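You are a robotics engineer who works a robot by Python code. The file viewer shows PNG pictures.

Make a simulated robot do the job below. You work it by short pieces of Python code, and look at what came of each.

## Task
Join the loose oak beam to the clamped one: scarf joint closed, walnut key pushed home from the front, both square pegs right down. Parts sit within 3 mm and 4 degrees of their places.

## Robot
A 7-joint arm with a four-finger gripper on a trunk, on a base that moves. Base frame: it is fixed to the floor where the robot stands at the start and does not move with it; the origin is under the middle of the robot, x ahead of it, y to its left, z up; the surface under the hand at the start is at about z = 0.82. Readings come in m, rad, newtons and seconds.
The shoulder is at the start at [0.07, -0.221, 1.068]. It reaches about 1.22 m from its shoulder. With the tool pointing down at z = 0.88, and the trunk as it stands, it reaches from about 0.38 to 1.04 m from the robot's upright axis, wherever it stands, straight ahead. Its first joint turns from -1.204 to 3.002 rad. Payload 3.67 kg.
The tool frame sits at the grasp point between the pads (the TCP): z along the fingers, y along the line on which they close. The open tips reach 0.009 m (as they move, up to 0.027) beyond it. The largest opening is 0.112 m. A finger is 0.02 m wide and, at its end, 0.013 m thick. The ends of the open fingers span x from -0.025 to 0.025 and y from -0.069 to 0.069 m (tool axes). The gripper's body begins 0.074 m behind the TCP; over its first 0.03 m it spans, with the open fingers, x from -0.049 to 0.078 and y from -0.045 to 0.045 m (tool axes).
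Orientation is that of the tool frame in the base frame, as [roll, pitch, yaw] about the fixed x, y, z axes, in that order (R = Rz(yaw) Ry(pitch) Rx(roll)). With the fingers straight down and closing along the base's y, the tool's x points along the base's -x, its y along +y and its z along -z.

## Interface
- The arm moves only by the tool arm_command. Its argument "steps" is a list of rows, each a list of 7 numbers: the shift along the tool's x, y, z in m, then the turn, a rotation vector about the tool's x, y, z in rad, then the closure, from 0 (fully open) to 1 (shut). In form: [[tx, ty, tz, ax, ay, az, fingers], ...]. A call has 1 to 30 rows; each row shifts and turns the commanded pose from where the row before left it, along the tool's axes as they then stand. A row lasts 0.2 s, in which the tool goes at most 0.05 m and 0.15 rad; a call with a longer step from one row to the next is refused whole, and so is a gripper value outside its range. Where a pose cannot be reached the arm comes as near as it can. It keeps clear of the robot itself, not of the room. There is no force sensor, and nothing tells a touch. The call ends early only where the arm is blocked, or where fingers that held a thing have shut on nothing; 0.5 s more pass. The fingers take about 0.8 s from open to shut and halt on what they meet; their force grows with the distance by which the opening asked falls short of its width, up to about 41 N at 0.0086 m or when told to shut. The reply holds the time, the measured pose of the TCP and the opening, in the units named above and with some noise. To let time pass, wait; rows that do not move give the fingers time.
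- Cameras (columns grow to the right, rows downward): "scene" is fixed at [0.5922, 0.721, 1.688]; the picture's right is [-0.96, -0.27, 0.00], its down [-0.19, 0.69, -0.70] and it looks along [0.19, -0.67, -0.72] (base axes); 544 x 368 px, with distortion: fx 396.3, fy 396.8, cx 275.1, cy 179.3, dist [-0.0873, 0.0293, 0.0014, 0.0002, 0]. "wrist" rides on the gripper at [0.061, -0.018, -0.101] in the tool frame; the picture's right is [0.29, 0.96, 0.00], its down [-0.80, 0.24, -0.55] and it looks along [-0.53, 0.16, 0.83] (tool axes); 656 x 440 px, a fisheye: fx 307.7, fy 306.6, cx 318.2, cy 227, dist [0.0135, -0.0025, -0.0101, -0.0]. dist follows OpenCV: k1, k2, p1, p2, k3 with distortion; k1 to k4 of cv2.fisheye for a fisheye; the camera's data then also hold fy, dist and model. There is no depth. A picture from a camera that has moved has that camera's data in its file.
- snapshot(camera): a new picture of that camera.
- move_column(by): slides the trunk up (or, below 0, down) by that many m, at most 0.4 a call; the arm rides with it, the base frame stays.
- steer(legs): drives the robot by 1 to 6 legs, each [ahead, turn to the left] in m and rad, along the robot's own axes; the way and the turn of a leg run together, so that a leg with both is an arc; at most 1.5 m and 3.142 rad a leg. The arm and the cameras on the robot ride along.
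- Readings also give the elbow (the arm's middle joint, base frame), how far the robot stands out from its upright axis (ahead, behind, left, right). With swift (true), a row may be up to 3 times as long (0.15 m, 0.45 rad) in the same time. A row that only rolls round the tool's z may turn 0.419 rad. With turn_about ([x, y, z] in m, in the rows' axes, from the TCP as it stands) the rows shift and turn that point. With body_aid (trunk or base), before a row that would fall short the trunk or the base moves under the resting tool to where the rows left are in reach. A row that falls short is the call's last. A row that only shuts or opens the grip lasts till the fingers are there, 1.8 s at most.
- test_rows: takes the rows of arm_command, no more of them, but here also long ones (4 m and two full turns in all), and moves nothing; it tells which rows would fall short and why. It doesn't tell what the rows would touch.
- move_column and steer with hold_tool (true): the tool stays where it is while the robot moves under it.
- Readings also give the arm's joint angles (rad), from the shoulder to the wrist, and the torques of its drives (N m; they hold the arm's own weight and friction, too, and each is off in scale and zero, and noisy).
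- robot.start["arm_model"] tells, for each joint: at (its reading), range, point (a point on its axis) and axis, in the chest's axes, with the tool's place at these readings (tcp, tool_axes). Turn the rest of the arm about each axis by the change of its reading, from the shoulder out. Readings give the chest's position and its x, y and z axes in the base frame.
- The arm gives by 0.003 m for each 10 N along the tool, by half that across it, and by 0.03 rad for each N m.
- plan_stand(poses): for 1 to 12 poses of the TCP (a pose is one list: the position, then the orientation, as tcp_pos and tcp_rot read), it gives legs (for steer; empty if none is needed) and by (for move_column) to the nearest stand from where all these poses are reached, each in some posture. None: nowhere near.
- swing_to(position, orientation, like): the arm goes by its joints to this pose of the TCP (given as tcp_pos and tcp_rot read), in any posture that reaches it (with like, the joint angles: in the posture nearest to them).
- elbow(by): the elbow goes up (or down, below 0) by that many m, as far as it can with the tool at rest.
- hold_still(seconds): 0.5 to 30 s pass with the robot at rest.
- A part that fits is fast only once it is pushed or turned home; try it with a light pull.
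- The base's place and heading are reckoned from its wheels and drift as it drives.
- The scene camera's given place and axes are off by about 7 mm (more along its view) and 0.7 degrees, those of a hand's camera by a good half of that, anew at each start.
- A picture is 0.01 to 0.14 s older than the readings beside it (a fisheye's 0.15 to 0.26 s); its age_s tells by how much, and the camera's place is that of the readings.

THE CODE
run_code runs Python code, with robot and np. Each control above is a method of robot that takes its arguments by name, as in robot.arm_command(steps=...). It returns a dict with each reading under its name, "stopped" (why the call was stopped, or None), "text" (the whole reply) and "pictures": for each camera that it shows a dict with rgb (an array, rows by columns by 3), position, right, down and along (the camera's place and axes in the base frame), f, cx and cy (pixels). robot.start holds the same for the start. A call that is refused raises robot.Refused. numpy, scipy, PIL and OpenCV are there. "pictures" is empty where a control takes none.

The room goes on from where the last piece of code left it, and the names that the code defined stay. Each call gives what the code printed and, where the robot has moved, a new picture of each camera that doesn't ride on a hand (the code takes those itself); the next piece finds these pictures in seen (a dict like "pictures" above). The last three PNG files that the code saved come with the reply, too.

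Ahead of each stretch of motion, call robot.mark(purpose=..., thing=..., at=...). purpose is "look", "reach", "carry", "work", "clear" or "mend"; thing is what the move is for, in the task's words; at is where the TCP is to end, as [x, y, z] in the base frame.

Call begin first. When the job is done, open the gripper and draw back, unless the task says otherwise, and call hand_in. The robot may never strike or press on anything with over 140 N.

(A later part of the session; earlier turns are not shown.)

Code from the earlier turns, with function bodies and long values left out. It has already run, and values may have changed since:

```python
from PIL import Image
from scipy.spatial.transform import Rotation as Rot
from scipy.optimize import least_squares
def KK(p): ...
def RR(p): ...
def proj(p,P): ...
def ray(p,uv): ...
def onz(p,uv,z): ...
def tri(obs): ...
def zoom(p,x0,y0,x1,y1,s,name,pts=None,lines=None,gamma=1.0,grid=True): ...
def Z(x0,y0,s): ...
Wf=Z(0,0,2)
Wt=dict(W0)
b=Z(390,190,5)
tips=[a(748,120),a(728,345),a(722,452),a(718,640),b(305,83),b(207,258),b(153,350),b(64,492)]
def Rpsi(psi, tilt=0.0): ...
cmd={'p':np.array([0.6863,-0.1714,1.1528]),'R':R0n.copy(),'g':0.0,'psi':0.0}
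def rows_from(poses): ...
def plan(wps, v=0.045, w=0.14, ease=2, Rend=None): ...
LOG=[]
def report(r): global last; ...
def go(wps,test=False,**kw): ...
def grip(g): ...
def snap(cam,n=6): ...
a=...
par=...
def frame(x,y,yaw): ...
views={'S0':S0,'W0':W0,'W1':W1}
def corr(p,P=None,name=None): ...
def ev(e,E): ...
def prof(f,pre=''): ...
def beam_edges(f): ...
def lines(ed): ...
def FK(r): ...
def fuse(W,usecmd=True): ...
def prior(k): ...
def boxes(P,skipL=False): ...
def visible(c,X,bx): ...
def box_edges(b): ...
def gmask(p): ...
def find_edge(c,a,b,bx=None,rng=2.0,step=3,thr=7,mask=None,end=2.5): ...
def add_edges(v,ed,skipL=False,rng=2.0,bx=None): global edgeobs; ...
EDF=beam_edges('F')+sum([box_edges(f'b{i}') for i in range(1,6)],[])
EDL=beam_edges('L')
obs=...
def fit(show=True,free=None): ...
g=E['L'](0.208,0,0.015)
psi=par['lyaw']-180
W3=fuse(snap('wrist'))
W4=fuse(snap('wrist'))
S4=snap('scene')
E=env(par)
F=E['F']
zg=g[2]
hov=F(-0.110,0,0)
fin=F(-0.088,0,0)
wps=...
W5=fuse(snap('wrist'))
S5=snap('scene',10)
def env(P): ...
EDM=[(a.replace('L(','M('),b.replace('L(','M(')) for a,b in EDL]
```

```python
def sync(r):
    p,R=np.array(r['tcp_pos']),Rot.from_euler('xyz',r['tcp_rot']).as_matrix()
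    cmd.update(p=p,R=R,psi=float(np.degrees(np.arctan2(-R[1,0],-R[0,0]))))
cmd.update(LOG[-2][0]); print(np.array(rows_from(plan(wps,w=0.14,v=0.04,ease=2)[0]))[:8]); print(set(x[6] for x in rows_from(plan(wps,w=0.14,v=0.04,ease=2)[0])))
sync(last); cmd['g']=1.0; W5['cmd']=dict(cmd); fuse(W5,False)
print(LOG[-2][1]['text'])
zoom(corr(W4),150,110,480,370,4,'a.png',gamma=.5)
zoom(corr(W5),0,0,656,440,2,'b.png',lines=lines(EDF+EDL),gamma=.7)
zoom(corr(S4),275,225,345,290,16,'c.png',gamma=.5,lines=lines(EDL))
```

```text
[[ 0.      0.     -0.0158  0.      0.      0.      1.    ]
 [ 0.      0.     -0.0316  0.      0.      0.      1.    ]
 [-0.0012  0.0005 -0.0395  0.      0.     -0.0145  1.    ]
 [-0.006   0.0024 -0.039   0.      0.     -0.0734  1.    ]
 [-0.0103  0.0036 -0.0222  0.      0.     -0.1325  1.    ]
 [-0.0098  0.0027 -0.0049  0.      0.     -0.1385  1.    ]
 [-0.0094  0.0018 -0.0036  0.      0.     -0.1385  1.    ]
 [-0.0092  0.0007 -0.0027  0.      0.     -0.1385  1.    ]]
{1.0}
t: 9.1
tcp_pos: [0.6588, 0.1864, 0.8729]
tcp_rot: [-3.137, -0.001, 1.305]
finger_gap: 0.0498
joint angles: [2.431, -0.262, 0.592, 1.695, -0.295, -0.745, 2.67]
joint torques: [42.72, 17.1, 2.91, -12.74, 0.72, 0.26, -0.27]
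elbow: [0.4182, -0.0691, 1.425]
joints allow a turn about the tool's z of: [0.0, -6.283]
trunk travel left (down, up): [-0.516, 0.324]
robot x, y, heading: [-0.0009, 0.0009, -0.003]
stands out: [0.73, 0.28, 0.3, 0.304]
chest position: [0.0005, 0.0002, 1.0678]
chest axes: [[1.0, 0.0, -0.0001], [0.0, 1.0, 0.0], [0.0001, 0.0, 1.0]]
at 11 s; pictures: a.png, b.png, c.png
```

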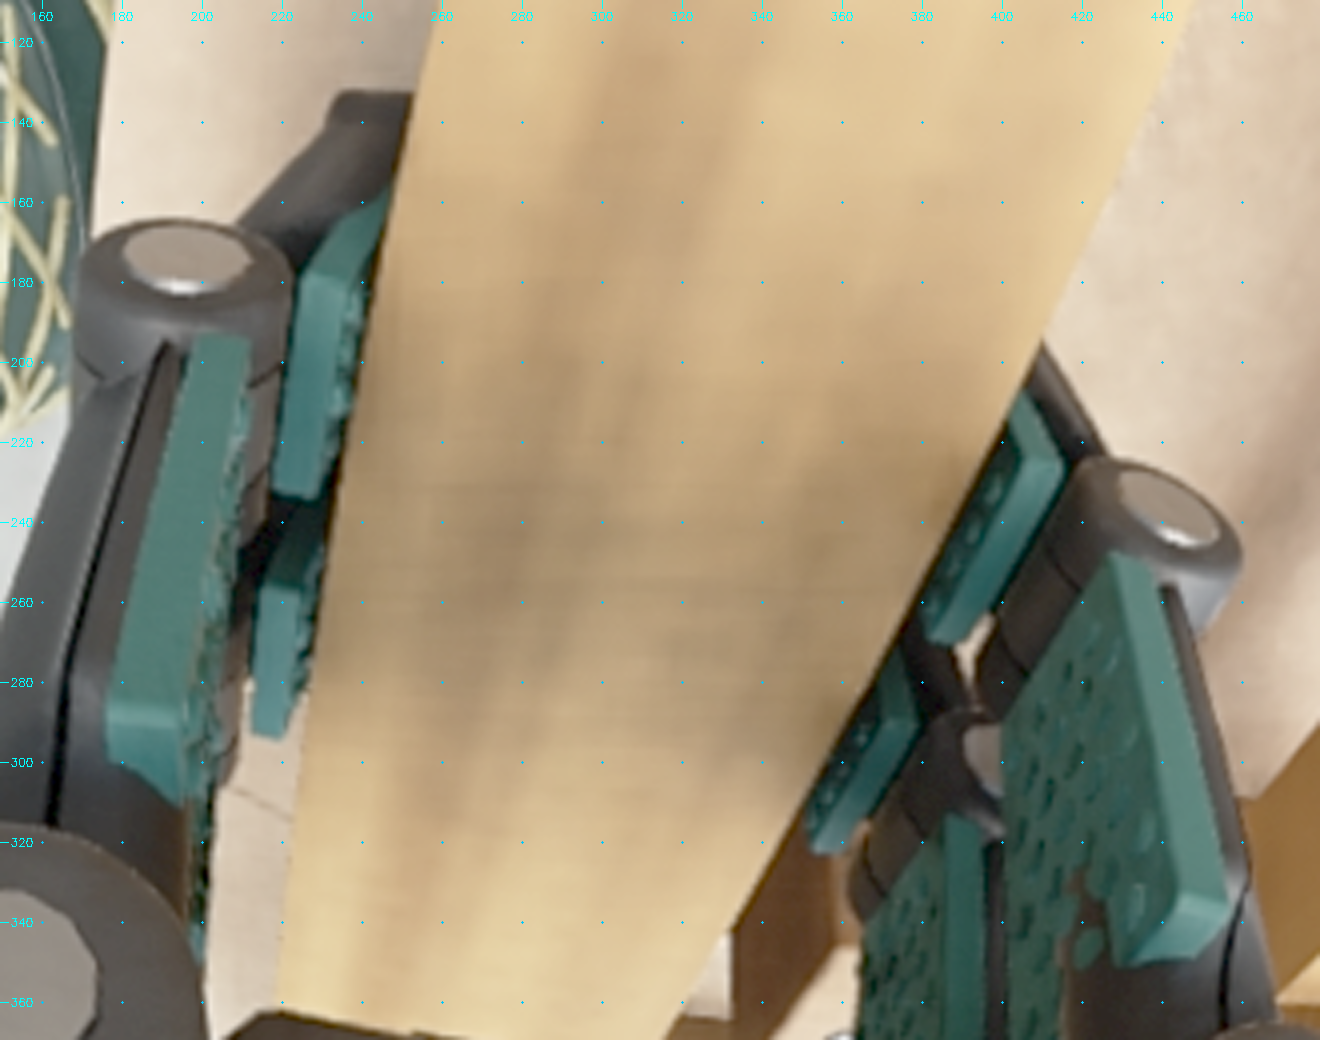

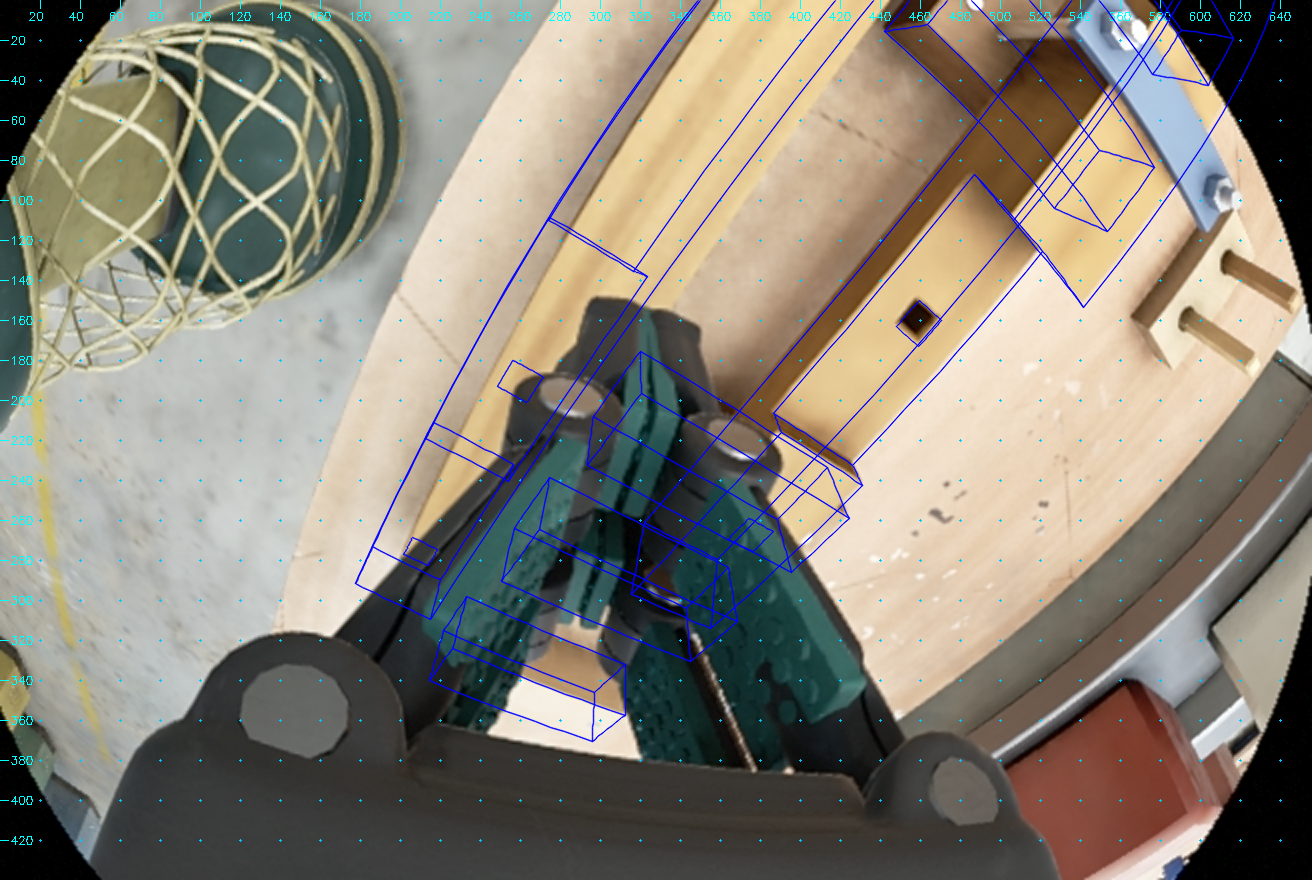

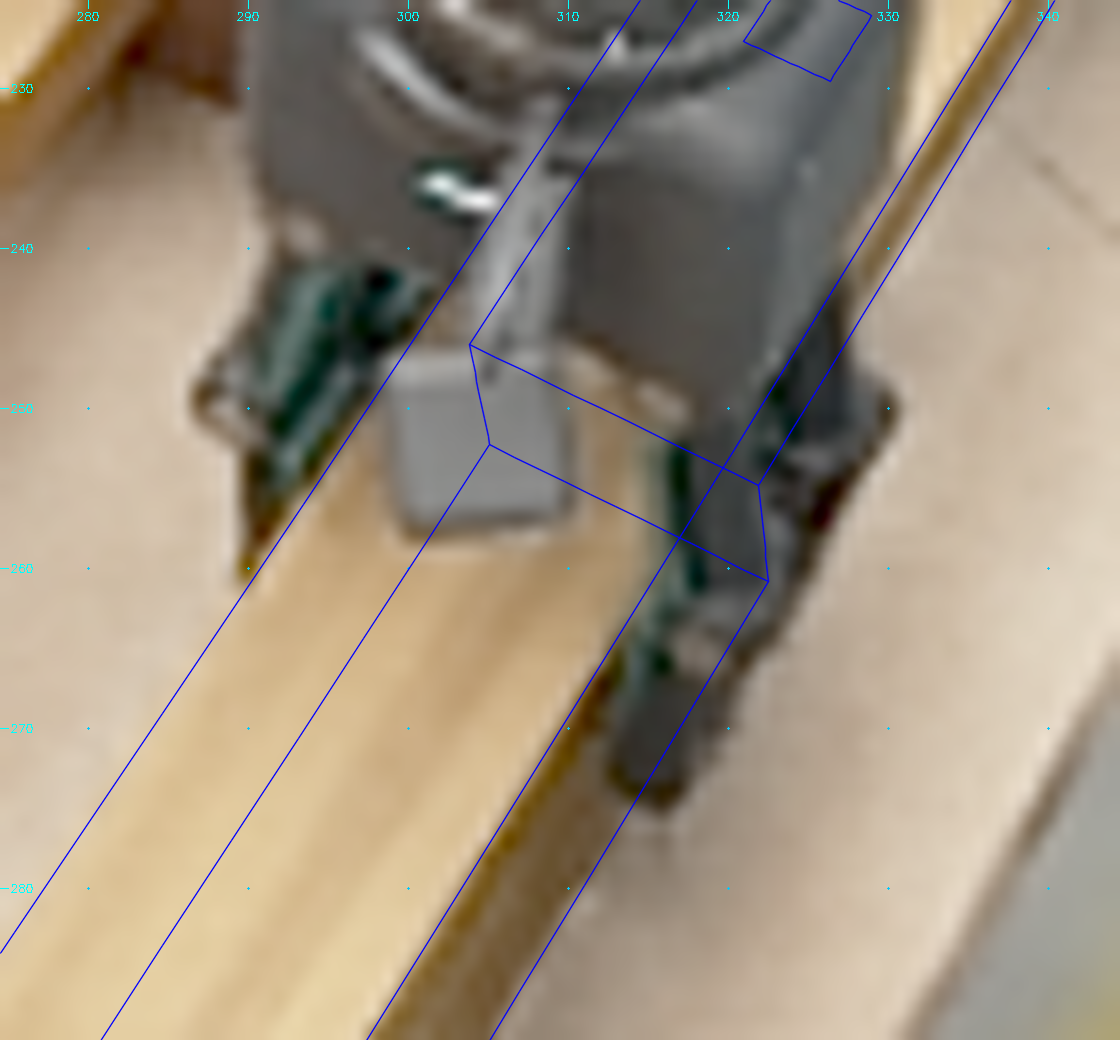

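```python
T=corr(Wt)
def onx(uv,x=0.0247):
    d=ray(T,uv); return T['position']+d*((x-T['position'][0])/d[:,0])[:,None]
a4=Z(150,110,4)
print('W0 upper',onx([a(412,378),b(548,425)]),'tip',onx([tips[0],tips[4]]))
print('W4 upper',onx([a4(338,275),a4(1030,455)]), 'outer tip',onx([a4(340,92)]))
print('knuckles W0',onx([a(207,348),b(698,487)],.026),'W2',onx([Wf(240,342),Wf(989,527)],.026),'W3',onx([Wf(311,341),Wf(939,501)],.026),'W4',onx([a4(187,262),a4(1168,508)],.026),'W5',onx([Wf(572,396),Wf(736,440)],.026))
zoom(corr(W3),120,110,500,370,4,'a.png',gamma=.5)
zoom(corr(W5),240,130,410,330,6,'b.png',gamma=.5)
```

```text
Traceback (most recent call last):
  File "code16", line 6, in <module>
    print('W0 upper',onx([a(412,378),b(548,425)]),'tip',onx([tips[0],tips[4]]))
                          ~^^^^^^^^^
TypeError: 'float' object is not callable
at 11 s; pictures: none, as the robot has not moved
```

```python
za=Z(30,110,5);zb=Z(390,190,5)
print('W0 upper',onx([za(412,378),zb(548,425)]),'tip',onx([tips[0],tips[4]]))
print('W4 upper',onx([a4(338,275),a4(1030,455)]), 'outer tip',onx([a4(340,92)]))
print('knuckles W0',onx([za(207,348),zb(698,487)],.026),'W2',onx([Wf(240,342),Wf(989,527)],.026),'W3',onx([Wf(311,341),Wf(939,501)],.026),'W4',onx([a4(187,262),a4(1168,508)],.026),'W5',onx([Wf(572,396),Wf(736,440)],.026))
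zoom(corr(W3),120,110,500,370,4,'a.png',gamma=.5)
zoom(corr(W5),240,130,410,330,6,'b.png',gamma=.5)
```

```text
W0 upper [[ 0.0247 -0.0569 -0.0371]
 [ 0.0247  0.0582 -0.0348]] tip [[ 0.0247 -0.0559  0.007 ]
 [ 0.0247  0.0561  0.0079]]
W4 upper [[ 0.0247 -0.0276 -0.0182]
 [ 0.0247  0.0275 -0.0182]] outer tip [[ 0.0247 -0.0374  0.0216]]
knuckles W0 [[ 0.026  -0.0681 -0.0411]
 [ 0.026   0.0692 -0.0399]] W2 [[ 0.026  -0.0579 -0.0314]
 [ 0.026   0.0572 -0.0309]] W3 [[ 0.026  -0.0489 -0.0268]
 [ 0.026   0.048  -0.027 ]] W4 [[ 0.026  -0.0374 -0.0241]
 [ 0.026   0.0383 -0.0231]] W5 [[ 0.026  -0.0117 -0.0245]
 [ 0.026   0.0122 -0.025 ]]
at 11 s; pictures: a.png, b.png
```

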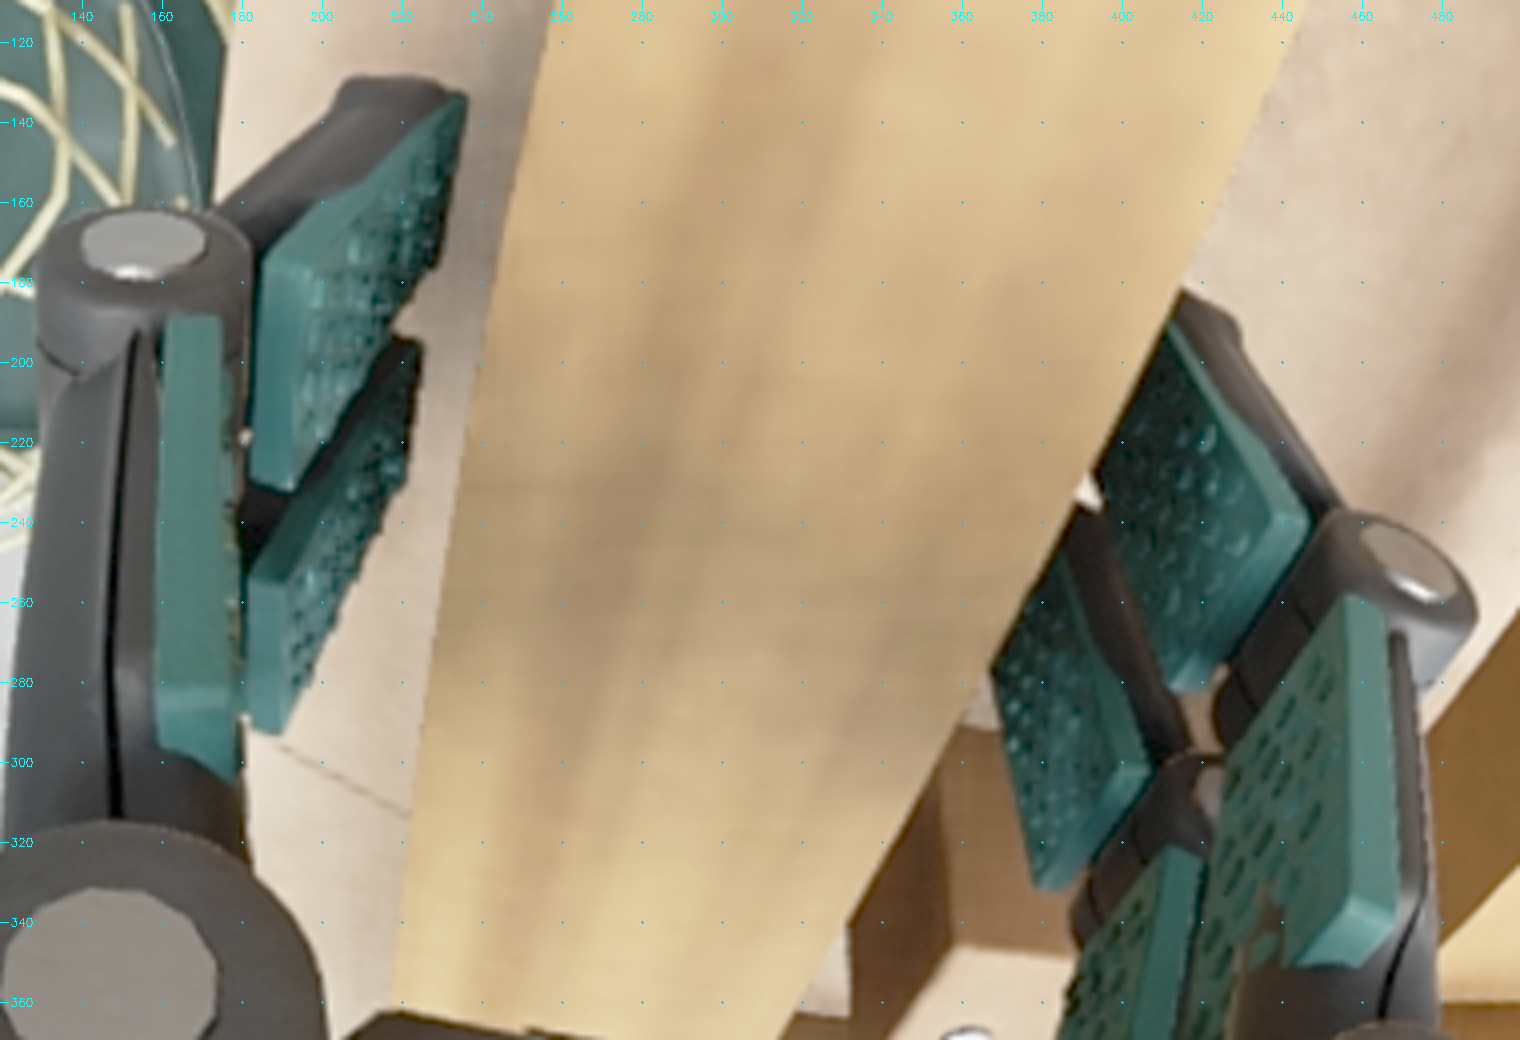

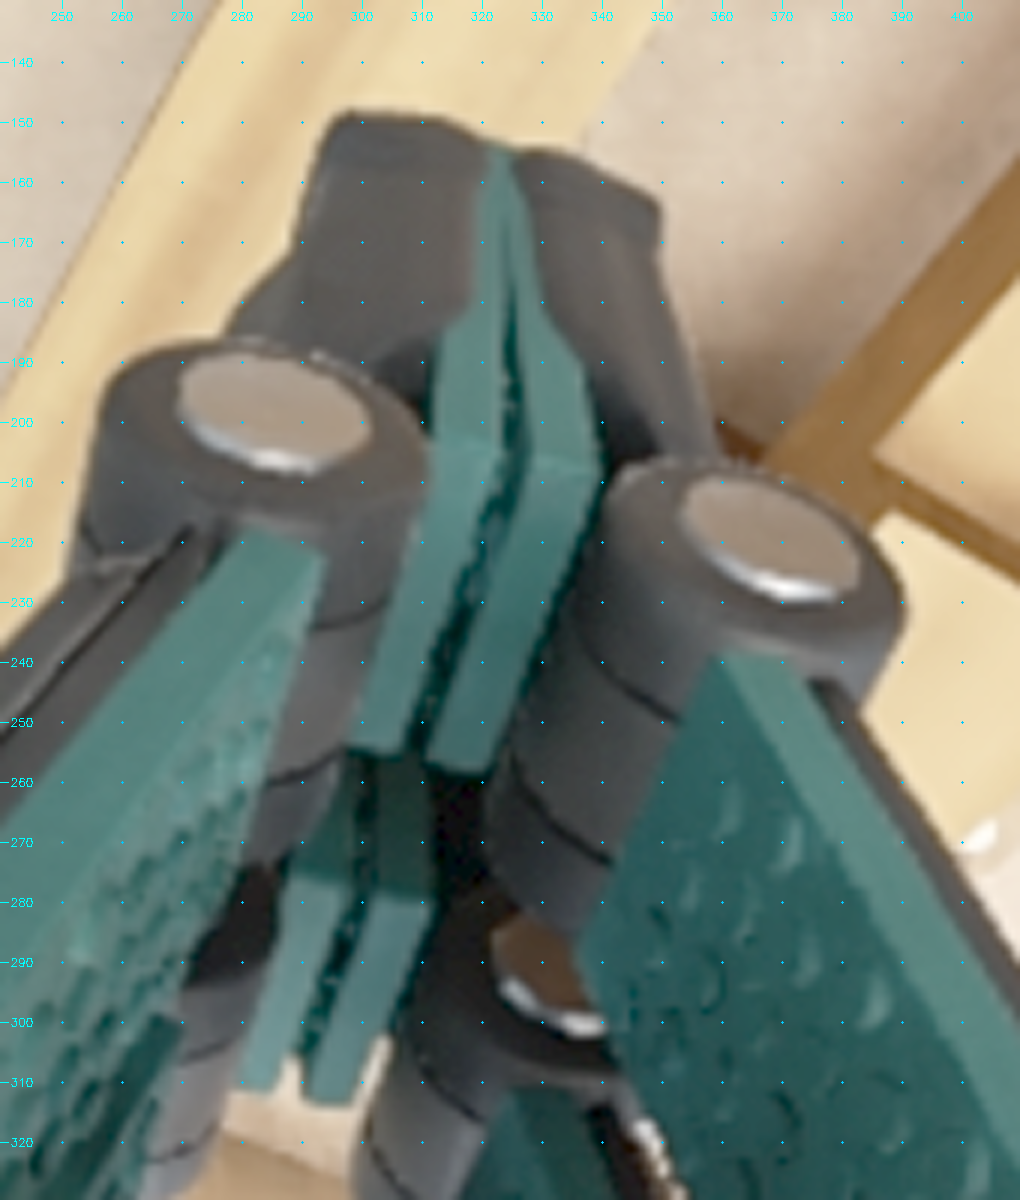

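```python
_env0=env
def env(P):
    e=_env0(P); o,u,n=frame(P['kx'],P['ky'],P['kyaw']); ez=np.array([0,0,1.])
    e['K']=lambda s,t,z:o+u*s+n*t+ez*(P['zt']+P['H']-z)
    return e
s5=Z(215,110,8)
h=onz(corr(S5),[s5(997,654),s5(848,903)],par['zt']+.07);print(h)
par.update(kx=h[0,0],ky=h[0,1],kyaw=np.degrees(np.arctan2(*(h[1]-h[0])[[1,0]])))
EDK=[(a.replace('L(','K('),b.replace('L(','K(')) for a,b in EDL]
from scipy.spatial import ConvexHull
def bxs(f):
    E=env(par);out=boxes(par,True)
    for poly in([('lnb','0'),('lnt','hi'),('lst','hi'),('lst','0')],[('lst','0'),('lst','lo'),('lend','lo'),('lend','0')],[('lsb','lo'),('lstp','H'),('lend','H'),('lend','lo')]):
        out.append(ConvexHull([ev(f'{f}({s},{t},{z})',E) for s,z in poly for t in('w','-w')]).equations)
    return out
views['S5']=S5;views['W5']=W5
for i in range(6): par.setdefault(f'W5n{i}',0.)
obs+=[('S5','K(0,0,0)',s5(997,654)),('S5','K(lh2,0,0)',s5(848,903))]
fr=['kx','ky','kyaw']+[f'W5n{i}' for i in range(6)]
for it in range(3):
    print(len(add_edges('S5',EDK,bx=bxs('K'),rng=2.5)),len(add_edges('W5',EDF+EDK,bx=bxs('K'),rng=3)))
    fit(it==2,free=fr)
E=env(par);F=E['F'];o,u,n=frame(par['ox'],par['oy'],par['yaw'])
toF=lambda X:np.c_[(np.atleast_2d(X)-o)@u,(np.atleast_2d(X)-o)@n,np.atleast_2d(X)[:,2]-par['zt']-par['hb']]
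print(toF([E['K'](s,.025,0) for s in(-.06,0,.12,.208,.4)]))
zoom(corr(W5,par,'W5'),0,0,656,440,2,'b.png',lines=lines(EDF+EDK),gamma=.7)
zoom(corr(S5),230,160,370,350,6,'c.png',gamma=.7,lines=lines(EDK))
```

```text
[[ 0.6205 -0.0249  0.8885]
 [ 0.6486  0.0927  0.8885]]
119 400
118 396
129 394
rms 0.5397323538540768 kx=620.03(0.29), ky=-24.80(0.18), kyaw=76.60(0.06), W5n0=0.58(0.30), W5n1=1.15(0.26), W5n2=0.89(0.14), W5n3=0.48(0.70), W5n4=1.64(1.01), W5n5=3.46(0.87)
[[-0.1854 -0.0767  0.0207]
 [-0.1255 -0.0789  0.0207]
 [-0.0056 -0.0831  0.0207]
 [ 0.0824 -0.0863  0.0207]
 [ 0.2743 -0.0931  0.0207]]
at 11 s; pictures: b.png, c.png
```

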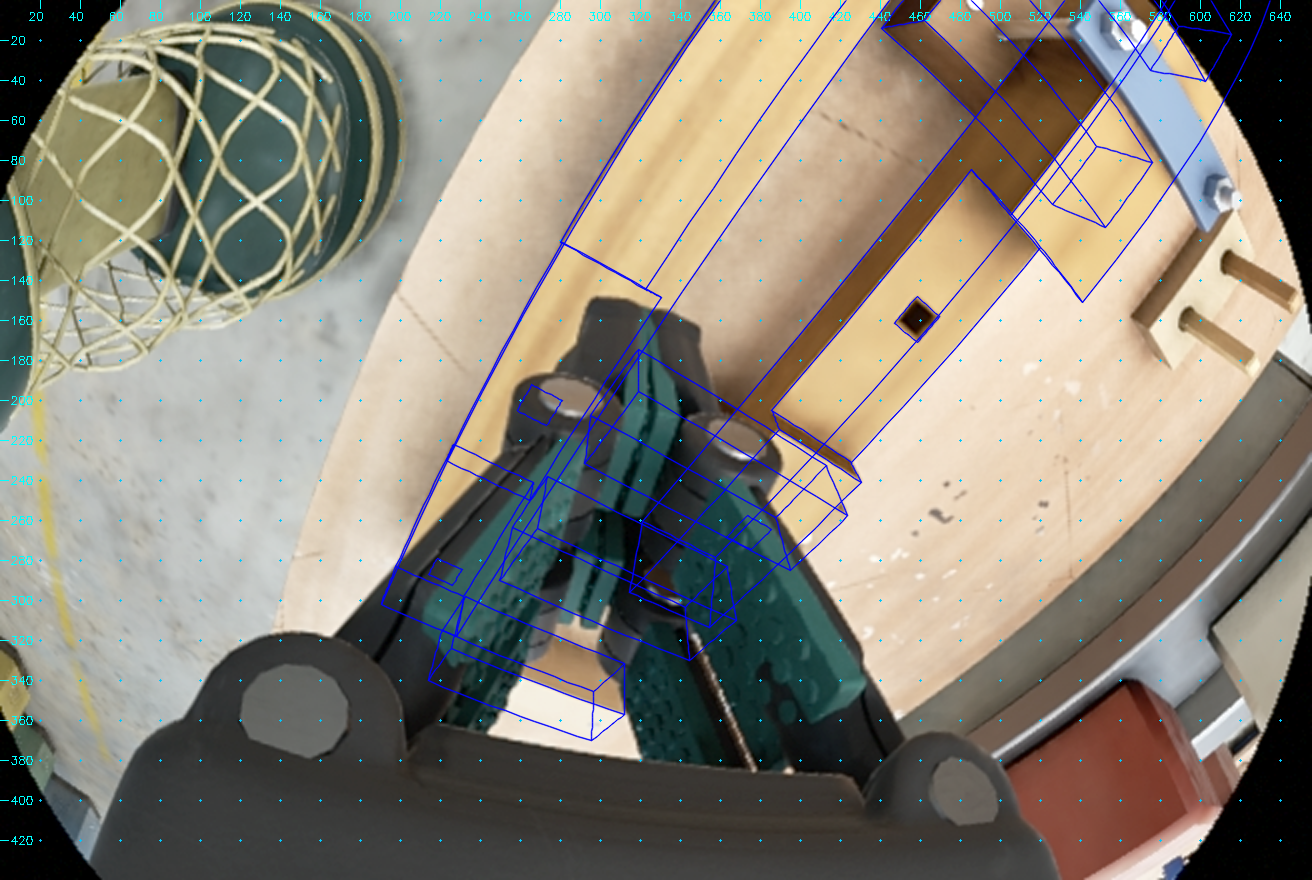

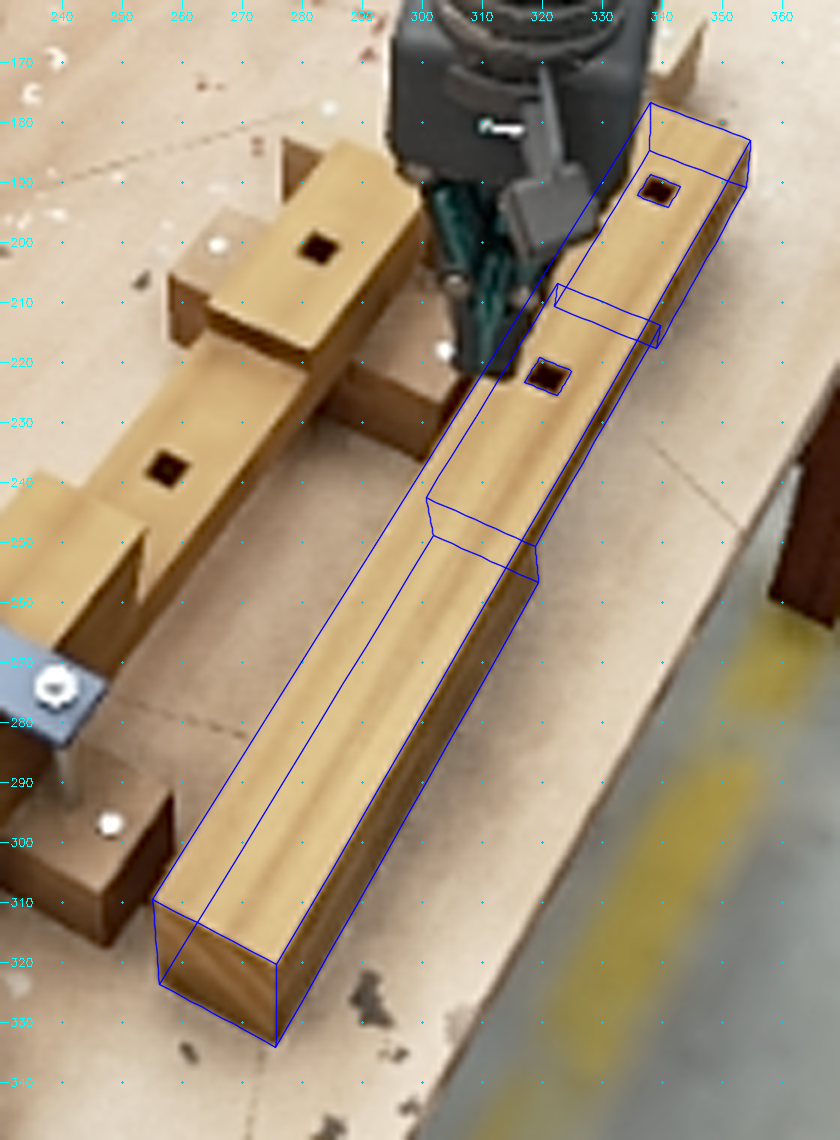

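```python
def toolpose(v):
    c=corr(views[v],par,v);T=corr(Wt);R=RR(c)@RR(T).T; return c['position']-R@T['position'],R
p5,R5=toolpose('W5'); pf,Rf=FK(last); print(p5,pf,cmd['p'])
cmd['p']=(p5+pf)/2; cmd['R']=Rot.from_matrix([R5,Rf]).mean().as_matrix(); cmd['psi']=float(np.degrees(np.arctan2(-cmd['R'][1,0],-cmd['R'][0,0])))
def go(wps,test=False,**kw):
    poses,psi=plan(wps,**kw)
    if test:
        print(len(poses),robot.test_rows(steps=rows_from(poses[::max(1,len(poses)//15)]+poses[-1:]))['text']);return
    for i in range(0,len(poses),30):
        ch=poses[i:i+30]; r=robot.arm_command(steps=rows_from(ch))
        cmd.update(p=ch[-1][0].copy(),R=ch[-1][1].copy(),g=ch[-1][2])
        if r['stopped']: print(r['text']); break
    cmd['psi']=psi; report(r)
    if r['stopped']: sync(r)
    return r
gp=E['K'](0.208,0,0.024); psi=par['kyaw']-180
robot.mark(purpose='mend',thing='loose oak beam',at=gp.tolist())
r=go([[gp[0],gp[1],0.965,psi,0.33],[gp[0],gp[1],0.92,psi,0.33],[*gp,psi,0.33]],v=0.018,Rend=[0,0,0],ease=1)
W6=fuse(snap('wrist'))
zoom(corr(W6),0,0,656,440,2,'a.png',lines=lines(EDF+EDK))
if not r['stopped']:
    r=robot.arm_command(steps=[[0,0,0,0,0,0,1.]]*4); cmd['g']=1.; report(r)
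    W7=fuse(snap('wrist')); zoom(corr(W7),150,110,480,370,4,'b.png',gamma=.5)
```

```text
[0.6644 0.1614 1.024 ] [0.662  0.1626 1.0246] [0.6637 0.1623 1.0252]
t 13.2 stopped None tcp [0.6675 0.1781 0.8647] err mm [-0.7  0.6  0.1] rot err mrad [-0.2  7.8  0.1] gap 0.0745
 q [2.409, -0.25, 0.581, 1.688, -0.318, -0.744, 2.634] tau [45.38, 15.86, 4.31, -11.87, 0.46, 0.06, -0.08] chest [-0.0003, -0.0006, 1.066]
t 14.5 stopped None tcp [0.6671 0.178  0.8649] err mm [-1.1  0.5  0.3] rot err mrad [-2.1  8.3  2. ] gap 0.05
 q [2.409, -0.248, 0.583, 1.688, -0.318, -0.747, 2.634] tau [44.41, 14.18, 2.57, -11.46, 0.18, 0.82, -0.27] chest [-0.0004, -0.0005, 1.066]
at 15 s; pictures: scene, a.png, b.png
```

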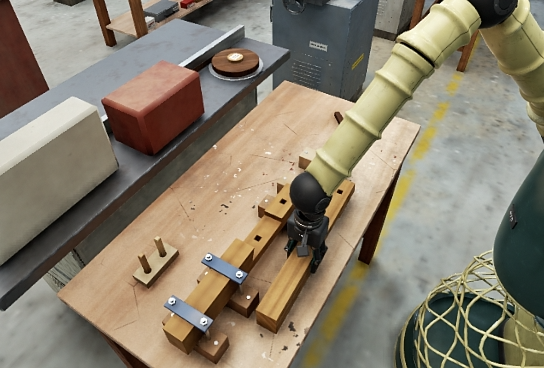

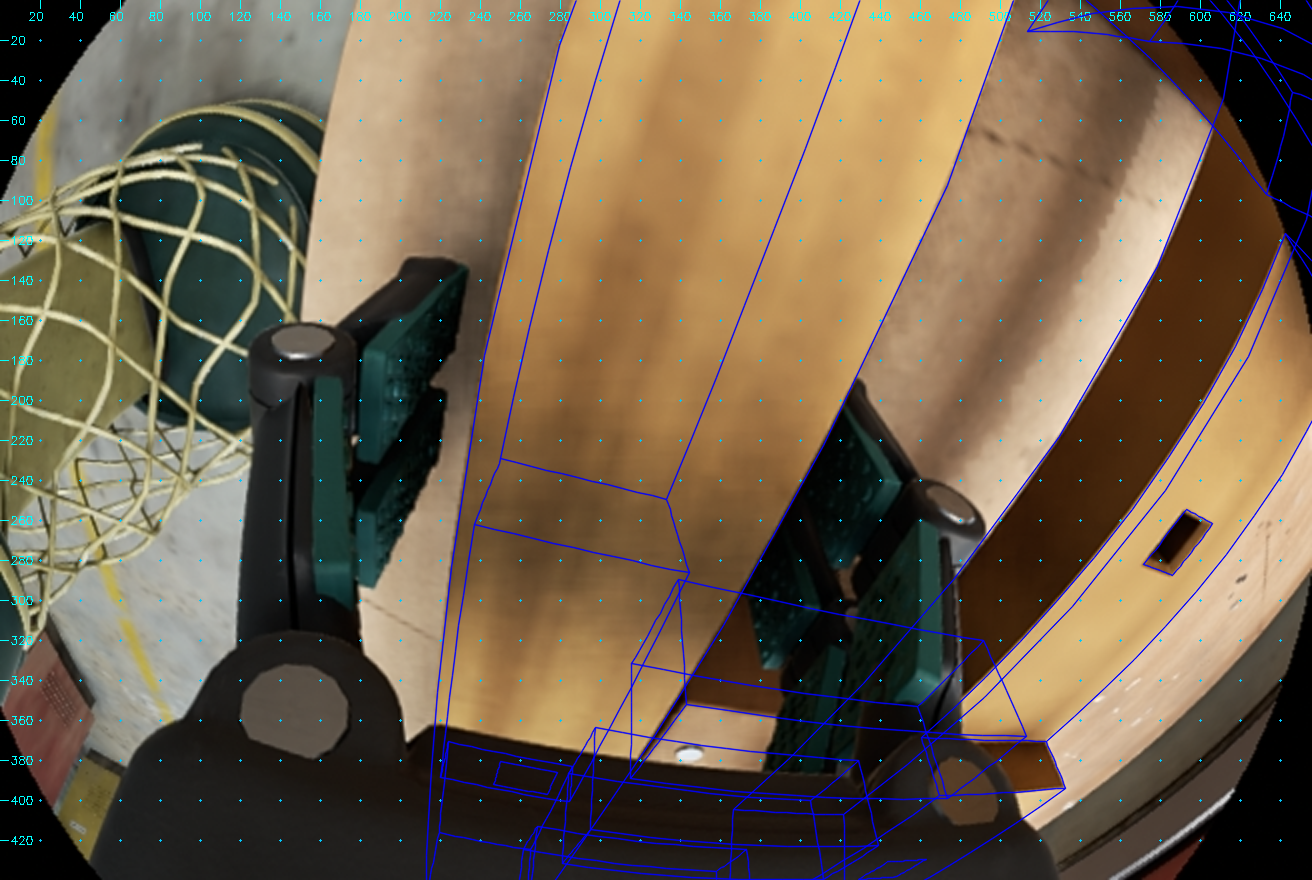

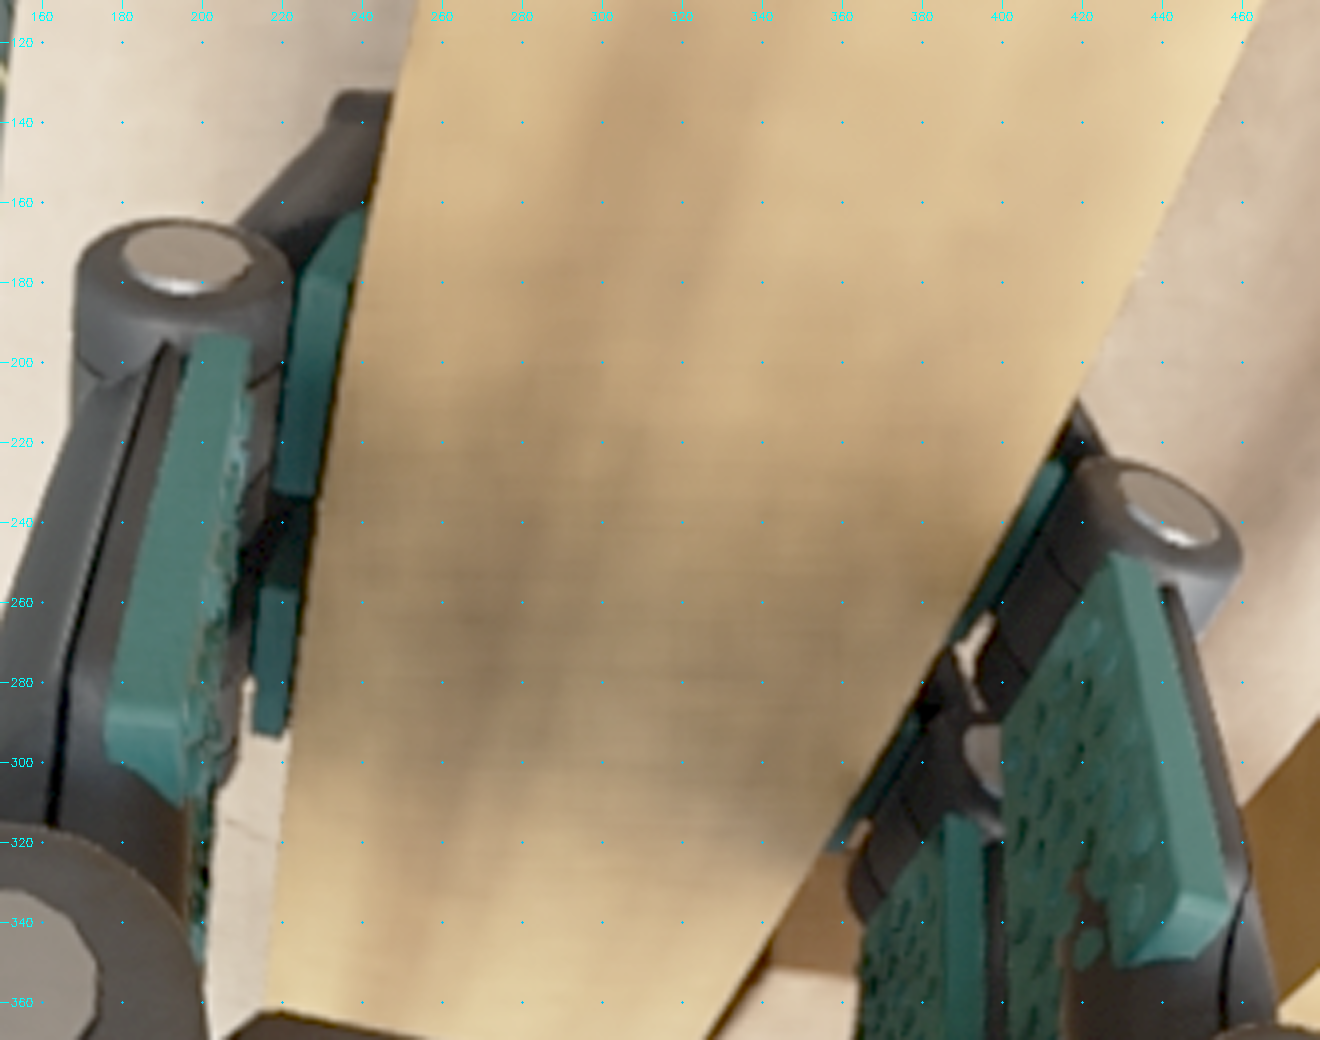

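```python
fin=F(-0.088,0,0); fin[2]=gp[2]+0.05
robot.mark(purpose='carry',thing='loose oak beam',at=fin.tolist())
r=go([[gp[0]-.001,gp[1],gp[2]+0.022,psi,1]],v=0.007,ease=1)
W8=fuse(snap('wrist')); S8=snap('scene')
def inhand(W):
    # edges of the beam's top in the tool frame
    c=dict(T);c['rgb']=W['rgb'];c.pop('spl',None)
    x=np.array([0,0,-.024,0.])
    for it in range(3):
        O=[]
        for sg in(-1,1):
            f=lambda X,x=x,sg=sg:np.array([X,x[0]+x[1]*X+sg*.025,x[2]+x[3]*X])
            for xa,xb in((.075,.032),(-.045,-.065)):
                uv,_=find_edge(c,f(xa),f(xb),rng=6 if it==0 else 2.5,thr=3)
                if len(uv): O.append((sg,ray(c,uv)))
        def res(x):
            out=[]
            for sg,d in O:
                nn=np.cross(np.array([0,x[0]+sg*.025,x[2]])-c['position'],[1,x[1],x[3]]);out+=list(d@nn/np.linalg.norm(nn)*307)
            return out
        x=least_squares(res,x,loss='soft_l1',f_scale=.3).x
    return x*1e3
print('y,yaw,z,pitch',inhand(W7),inhand(W8))
Image.fromarray(np.hstack([W7['rgb'][:400,150:530],W8['rgb'][:400,150:530]])).resize((1520,800),Image.BICUBIC).save('a.png')
zoom(corr(S8),230,160,370,350,6,'c.png',gamma=.7,lines=[(p+[0,0,.02],q+[0,0,.02]) for p,q in lines(EDK)])
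```

```text
t 15.8 stopped None tcp [0.6667 0.1776 0.8853] err mm [-0.5  0.1 -1.3] rot err mrad [0.3 9.8 2. ] gap 0.05
 q [2.438, -0.237, 0.593, 1.688, -0.302, -0.773, 2.623] tau [50.05, 18.3, 4.03, -16.51, 0.56, 0.06, -0.1] chest [0.0011, 0.0003, 1.0671]
y,yaw,z,pitch [ -0.0307   2.0714 -24.7562   1.5558] [ -0.0278   2.5742 -24.8245   1.175 ]
at 16 s; pictures: scene, a.png, c.png
```

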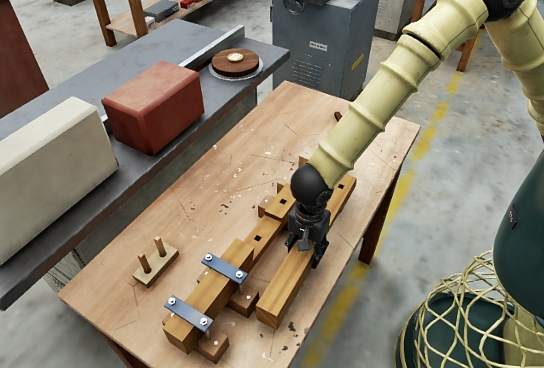

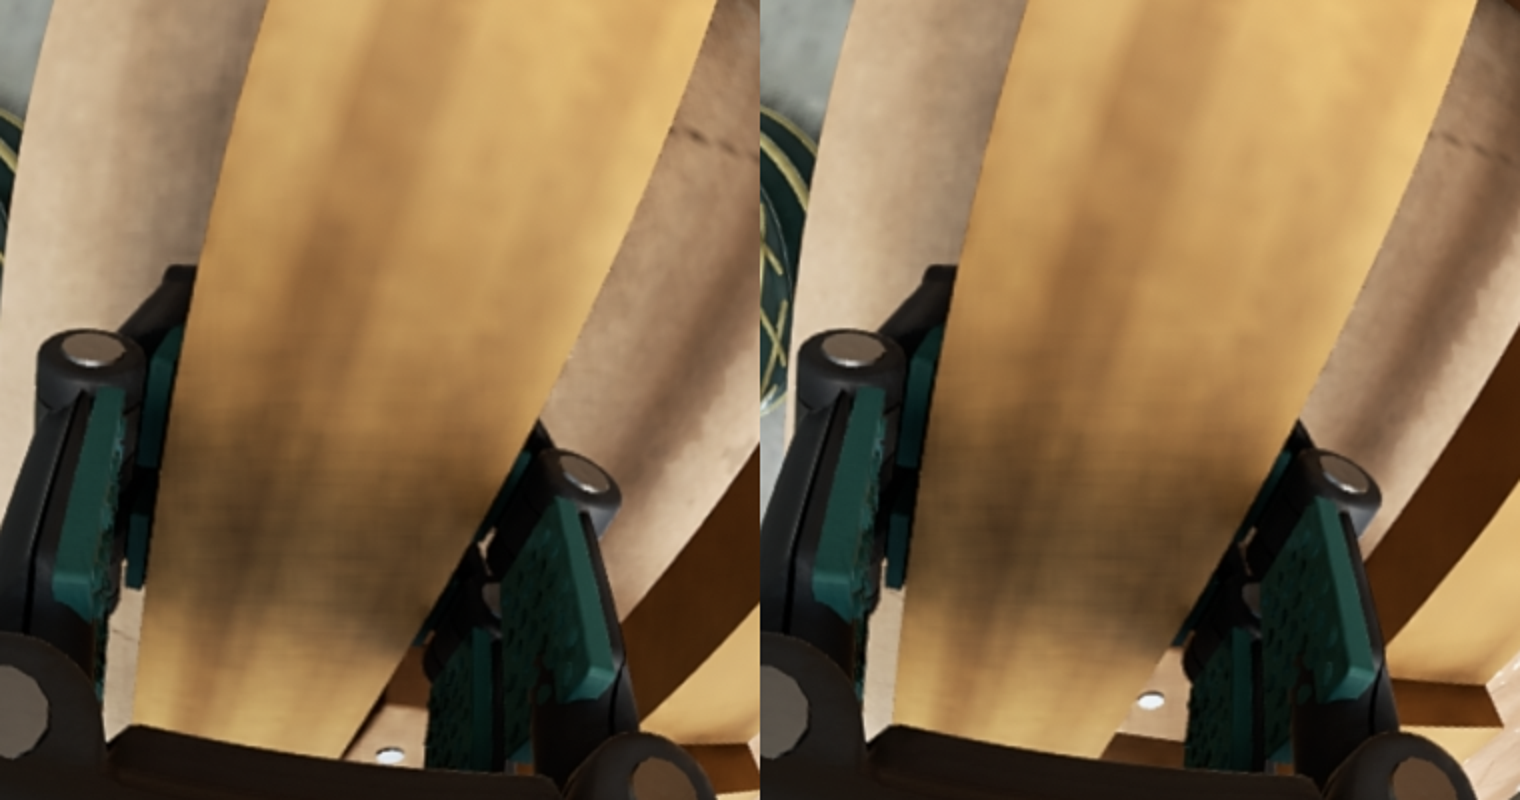

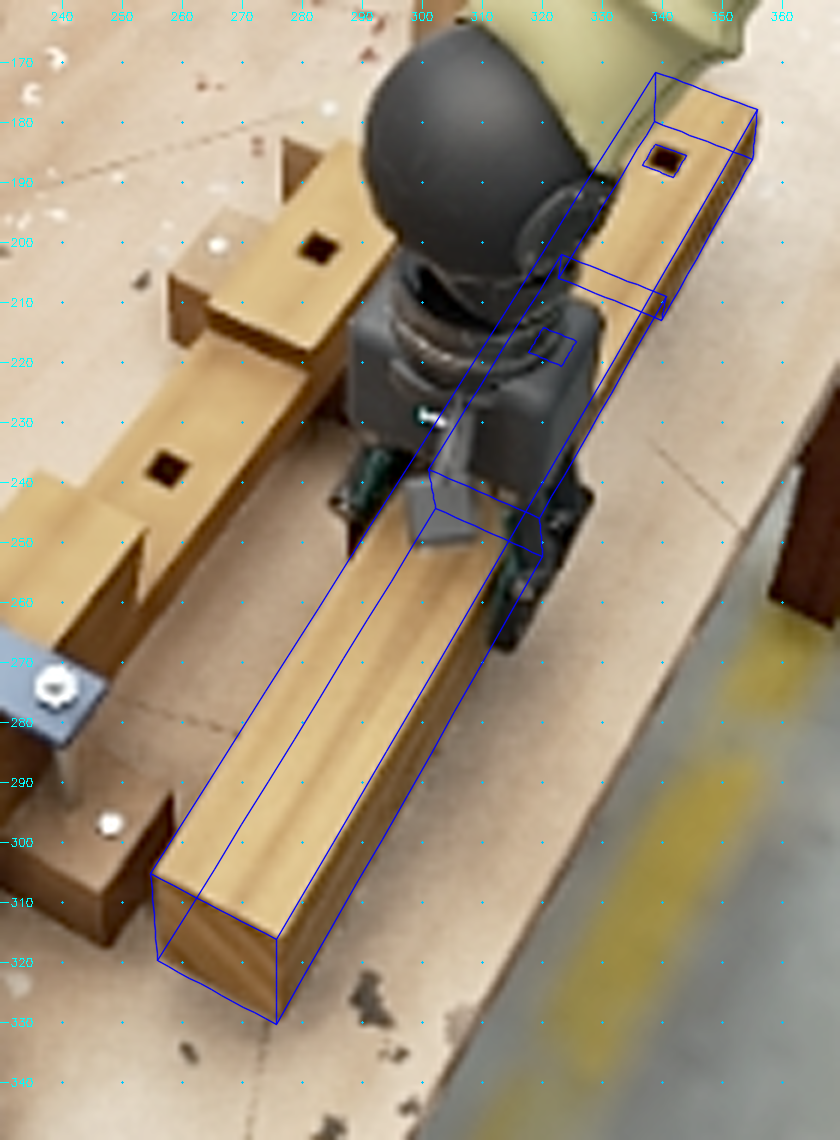

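```python
cmd['R']=Rot.from_rotvec([-0.001,0.004,0]).as_matrix()@cmd['R']
hov=F(-0.110,0,0); hov[2]=fin[2]+0.06
wps=[[gp[0]-.002,gp[1],0.93,psi,1],[gp[0],gp[1]-.012,0.99,psi+9,1],[0.692,0.08,1.01,psi+90,1],[hov[0]-.002,hov[1]+.003,0.995,par['yaw']-8,1],[*hov,par['yaw'],1]]
print(len(plan(wps,w=0.14,v=0.022,ease=2,Rend=[0,0,0])[0]))
r=go(wps,w=0.14,v=0.022,ease=2,Rend=[0,0,0])
W9=fuse(snap('wrist')); S9=snap('scene',10)
print(inhand(W9))
zoom(corr(W9),0,0,656,440,2,'a.png',lines=lines(EDF+EDM))
zoom(corr(S9),215,110,365,280,8,'b.png',lines=lines(EDM))
zoom(corr(S9),215,110,365,280,8,'c.png',gamma=.7)
```

```text
28
t 21.9 stopped None tcp [ 0.7235 -0.0371  0.9749] err mm [-1.  -0.4  0.3] rot err mrad [ 4.4 -2.9 -4.8] gap 0.05
 q [2.159, 0.48, 1.052, 1.77, -1.089, -1.279, -0.215] tau [55.56, -2.53, 20.41, -10.36, 0.45, 0.14, -0.06] chest [0.0004, -0.0004, 1.0659]
[ -0.0373   0.4456 -24.7419  -3.662 ]
at 22 s; pictures: scene, a.png, b.png, c.png
```

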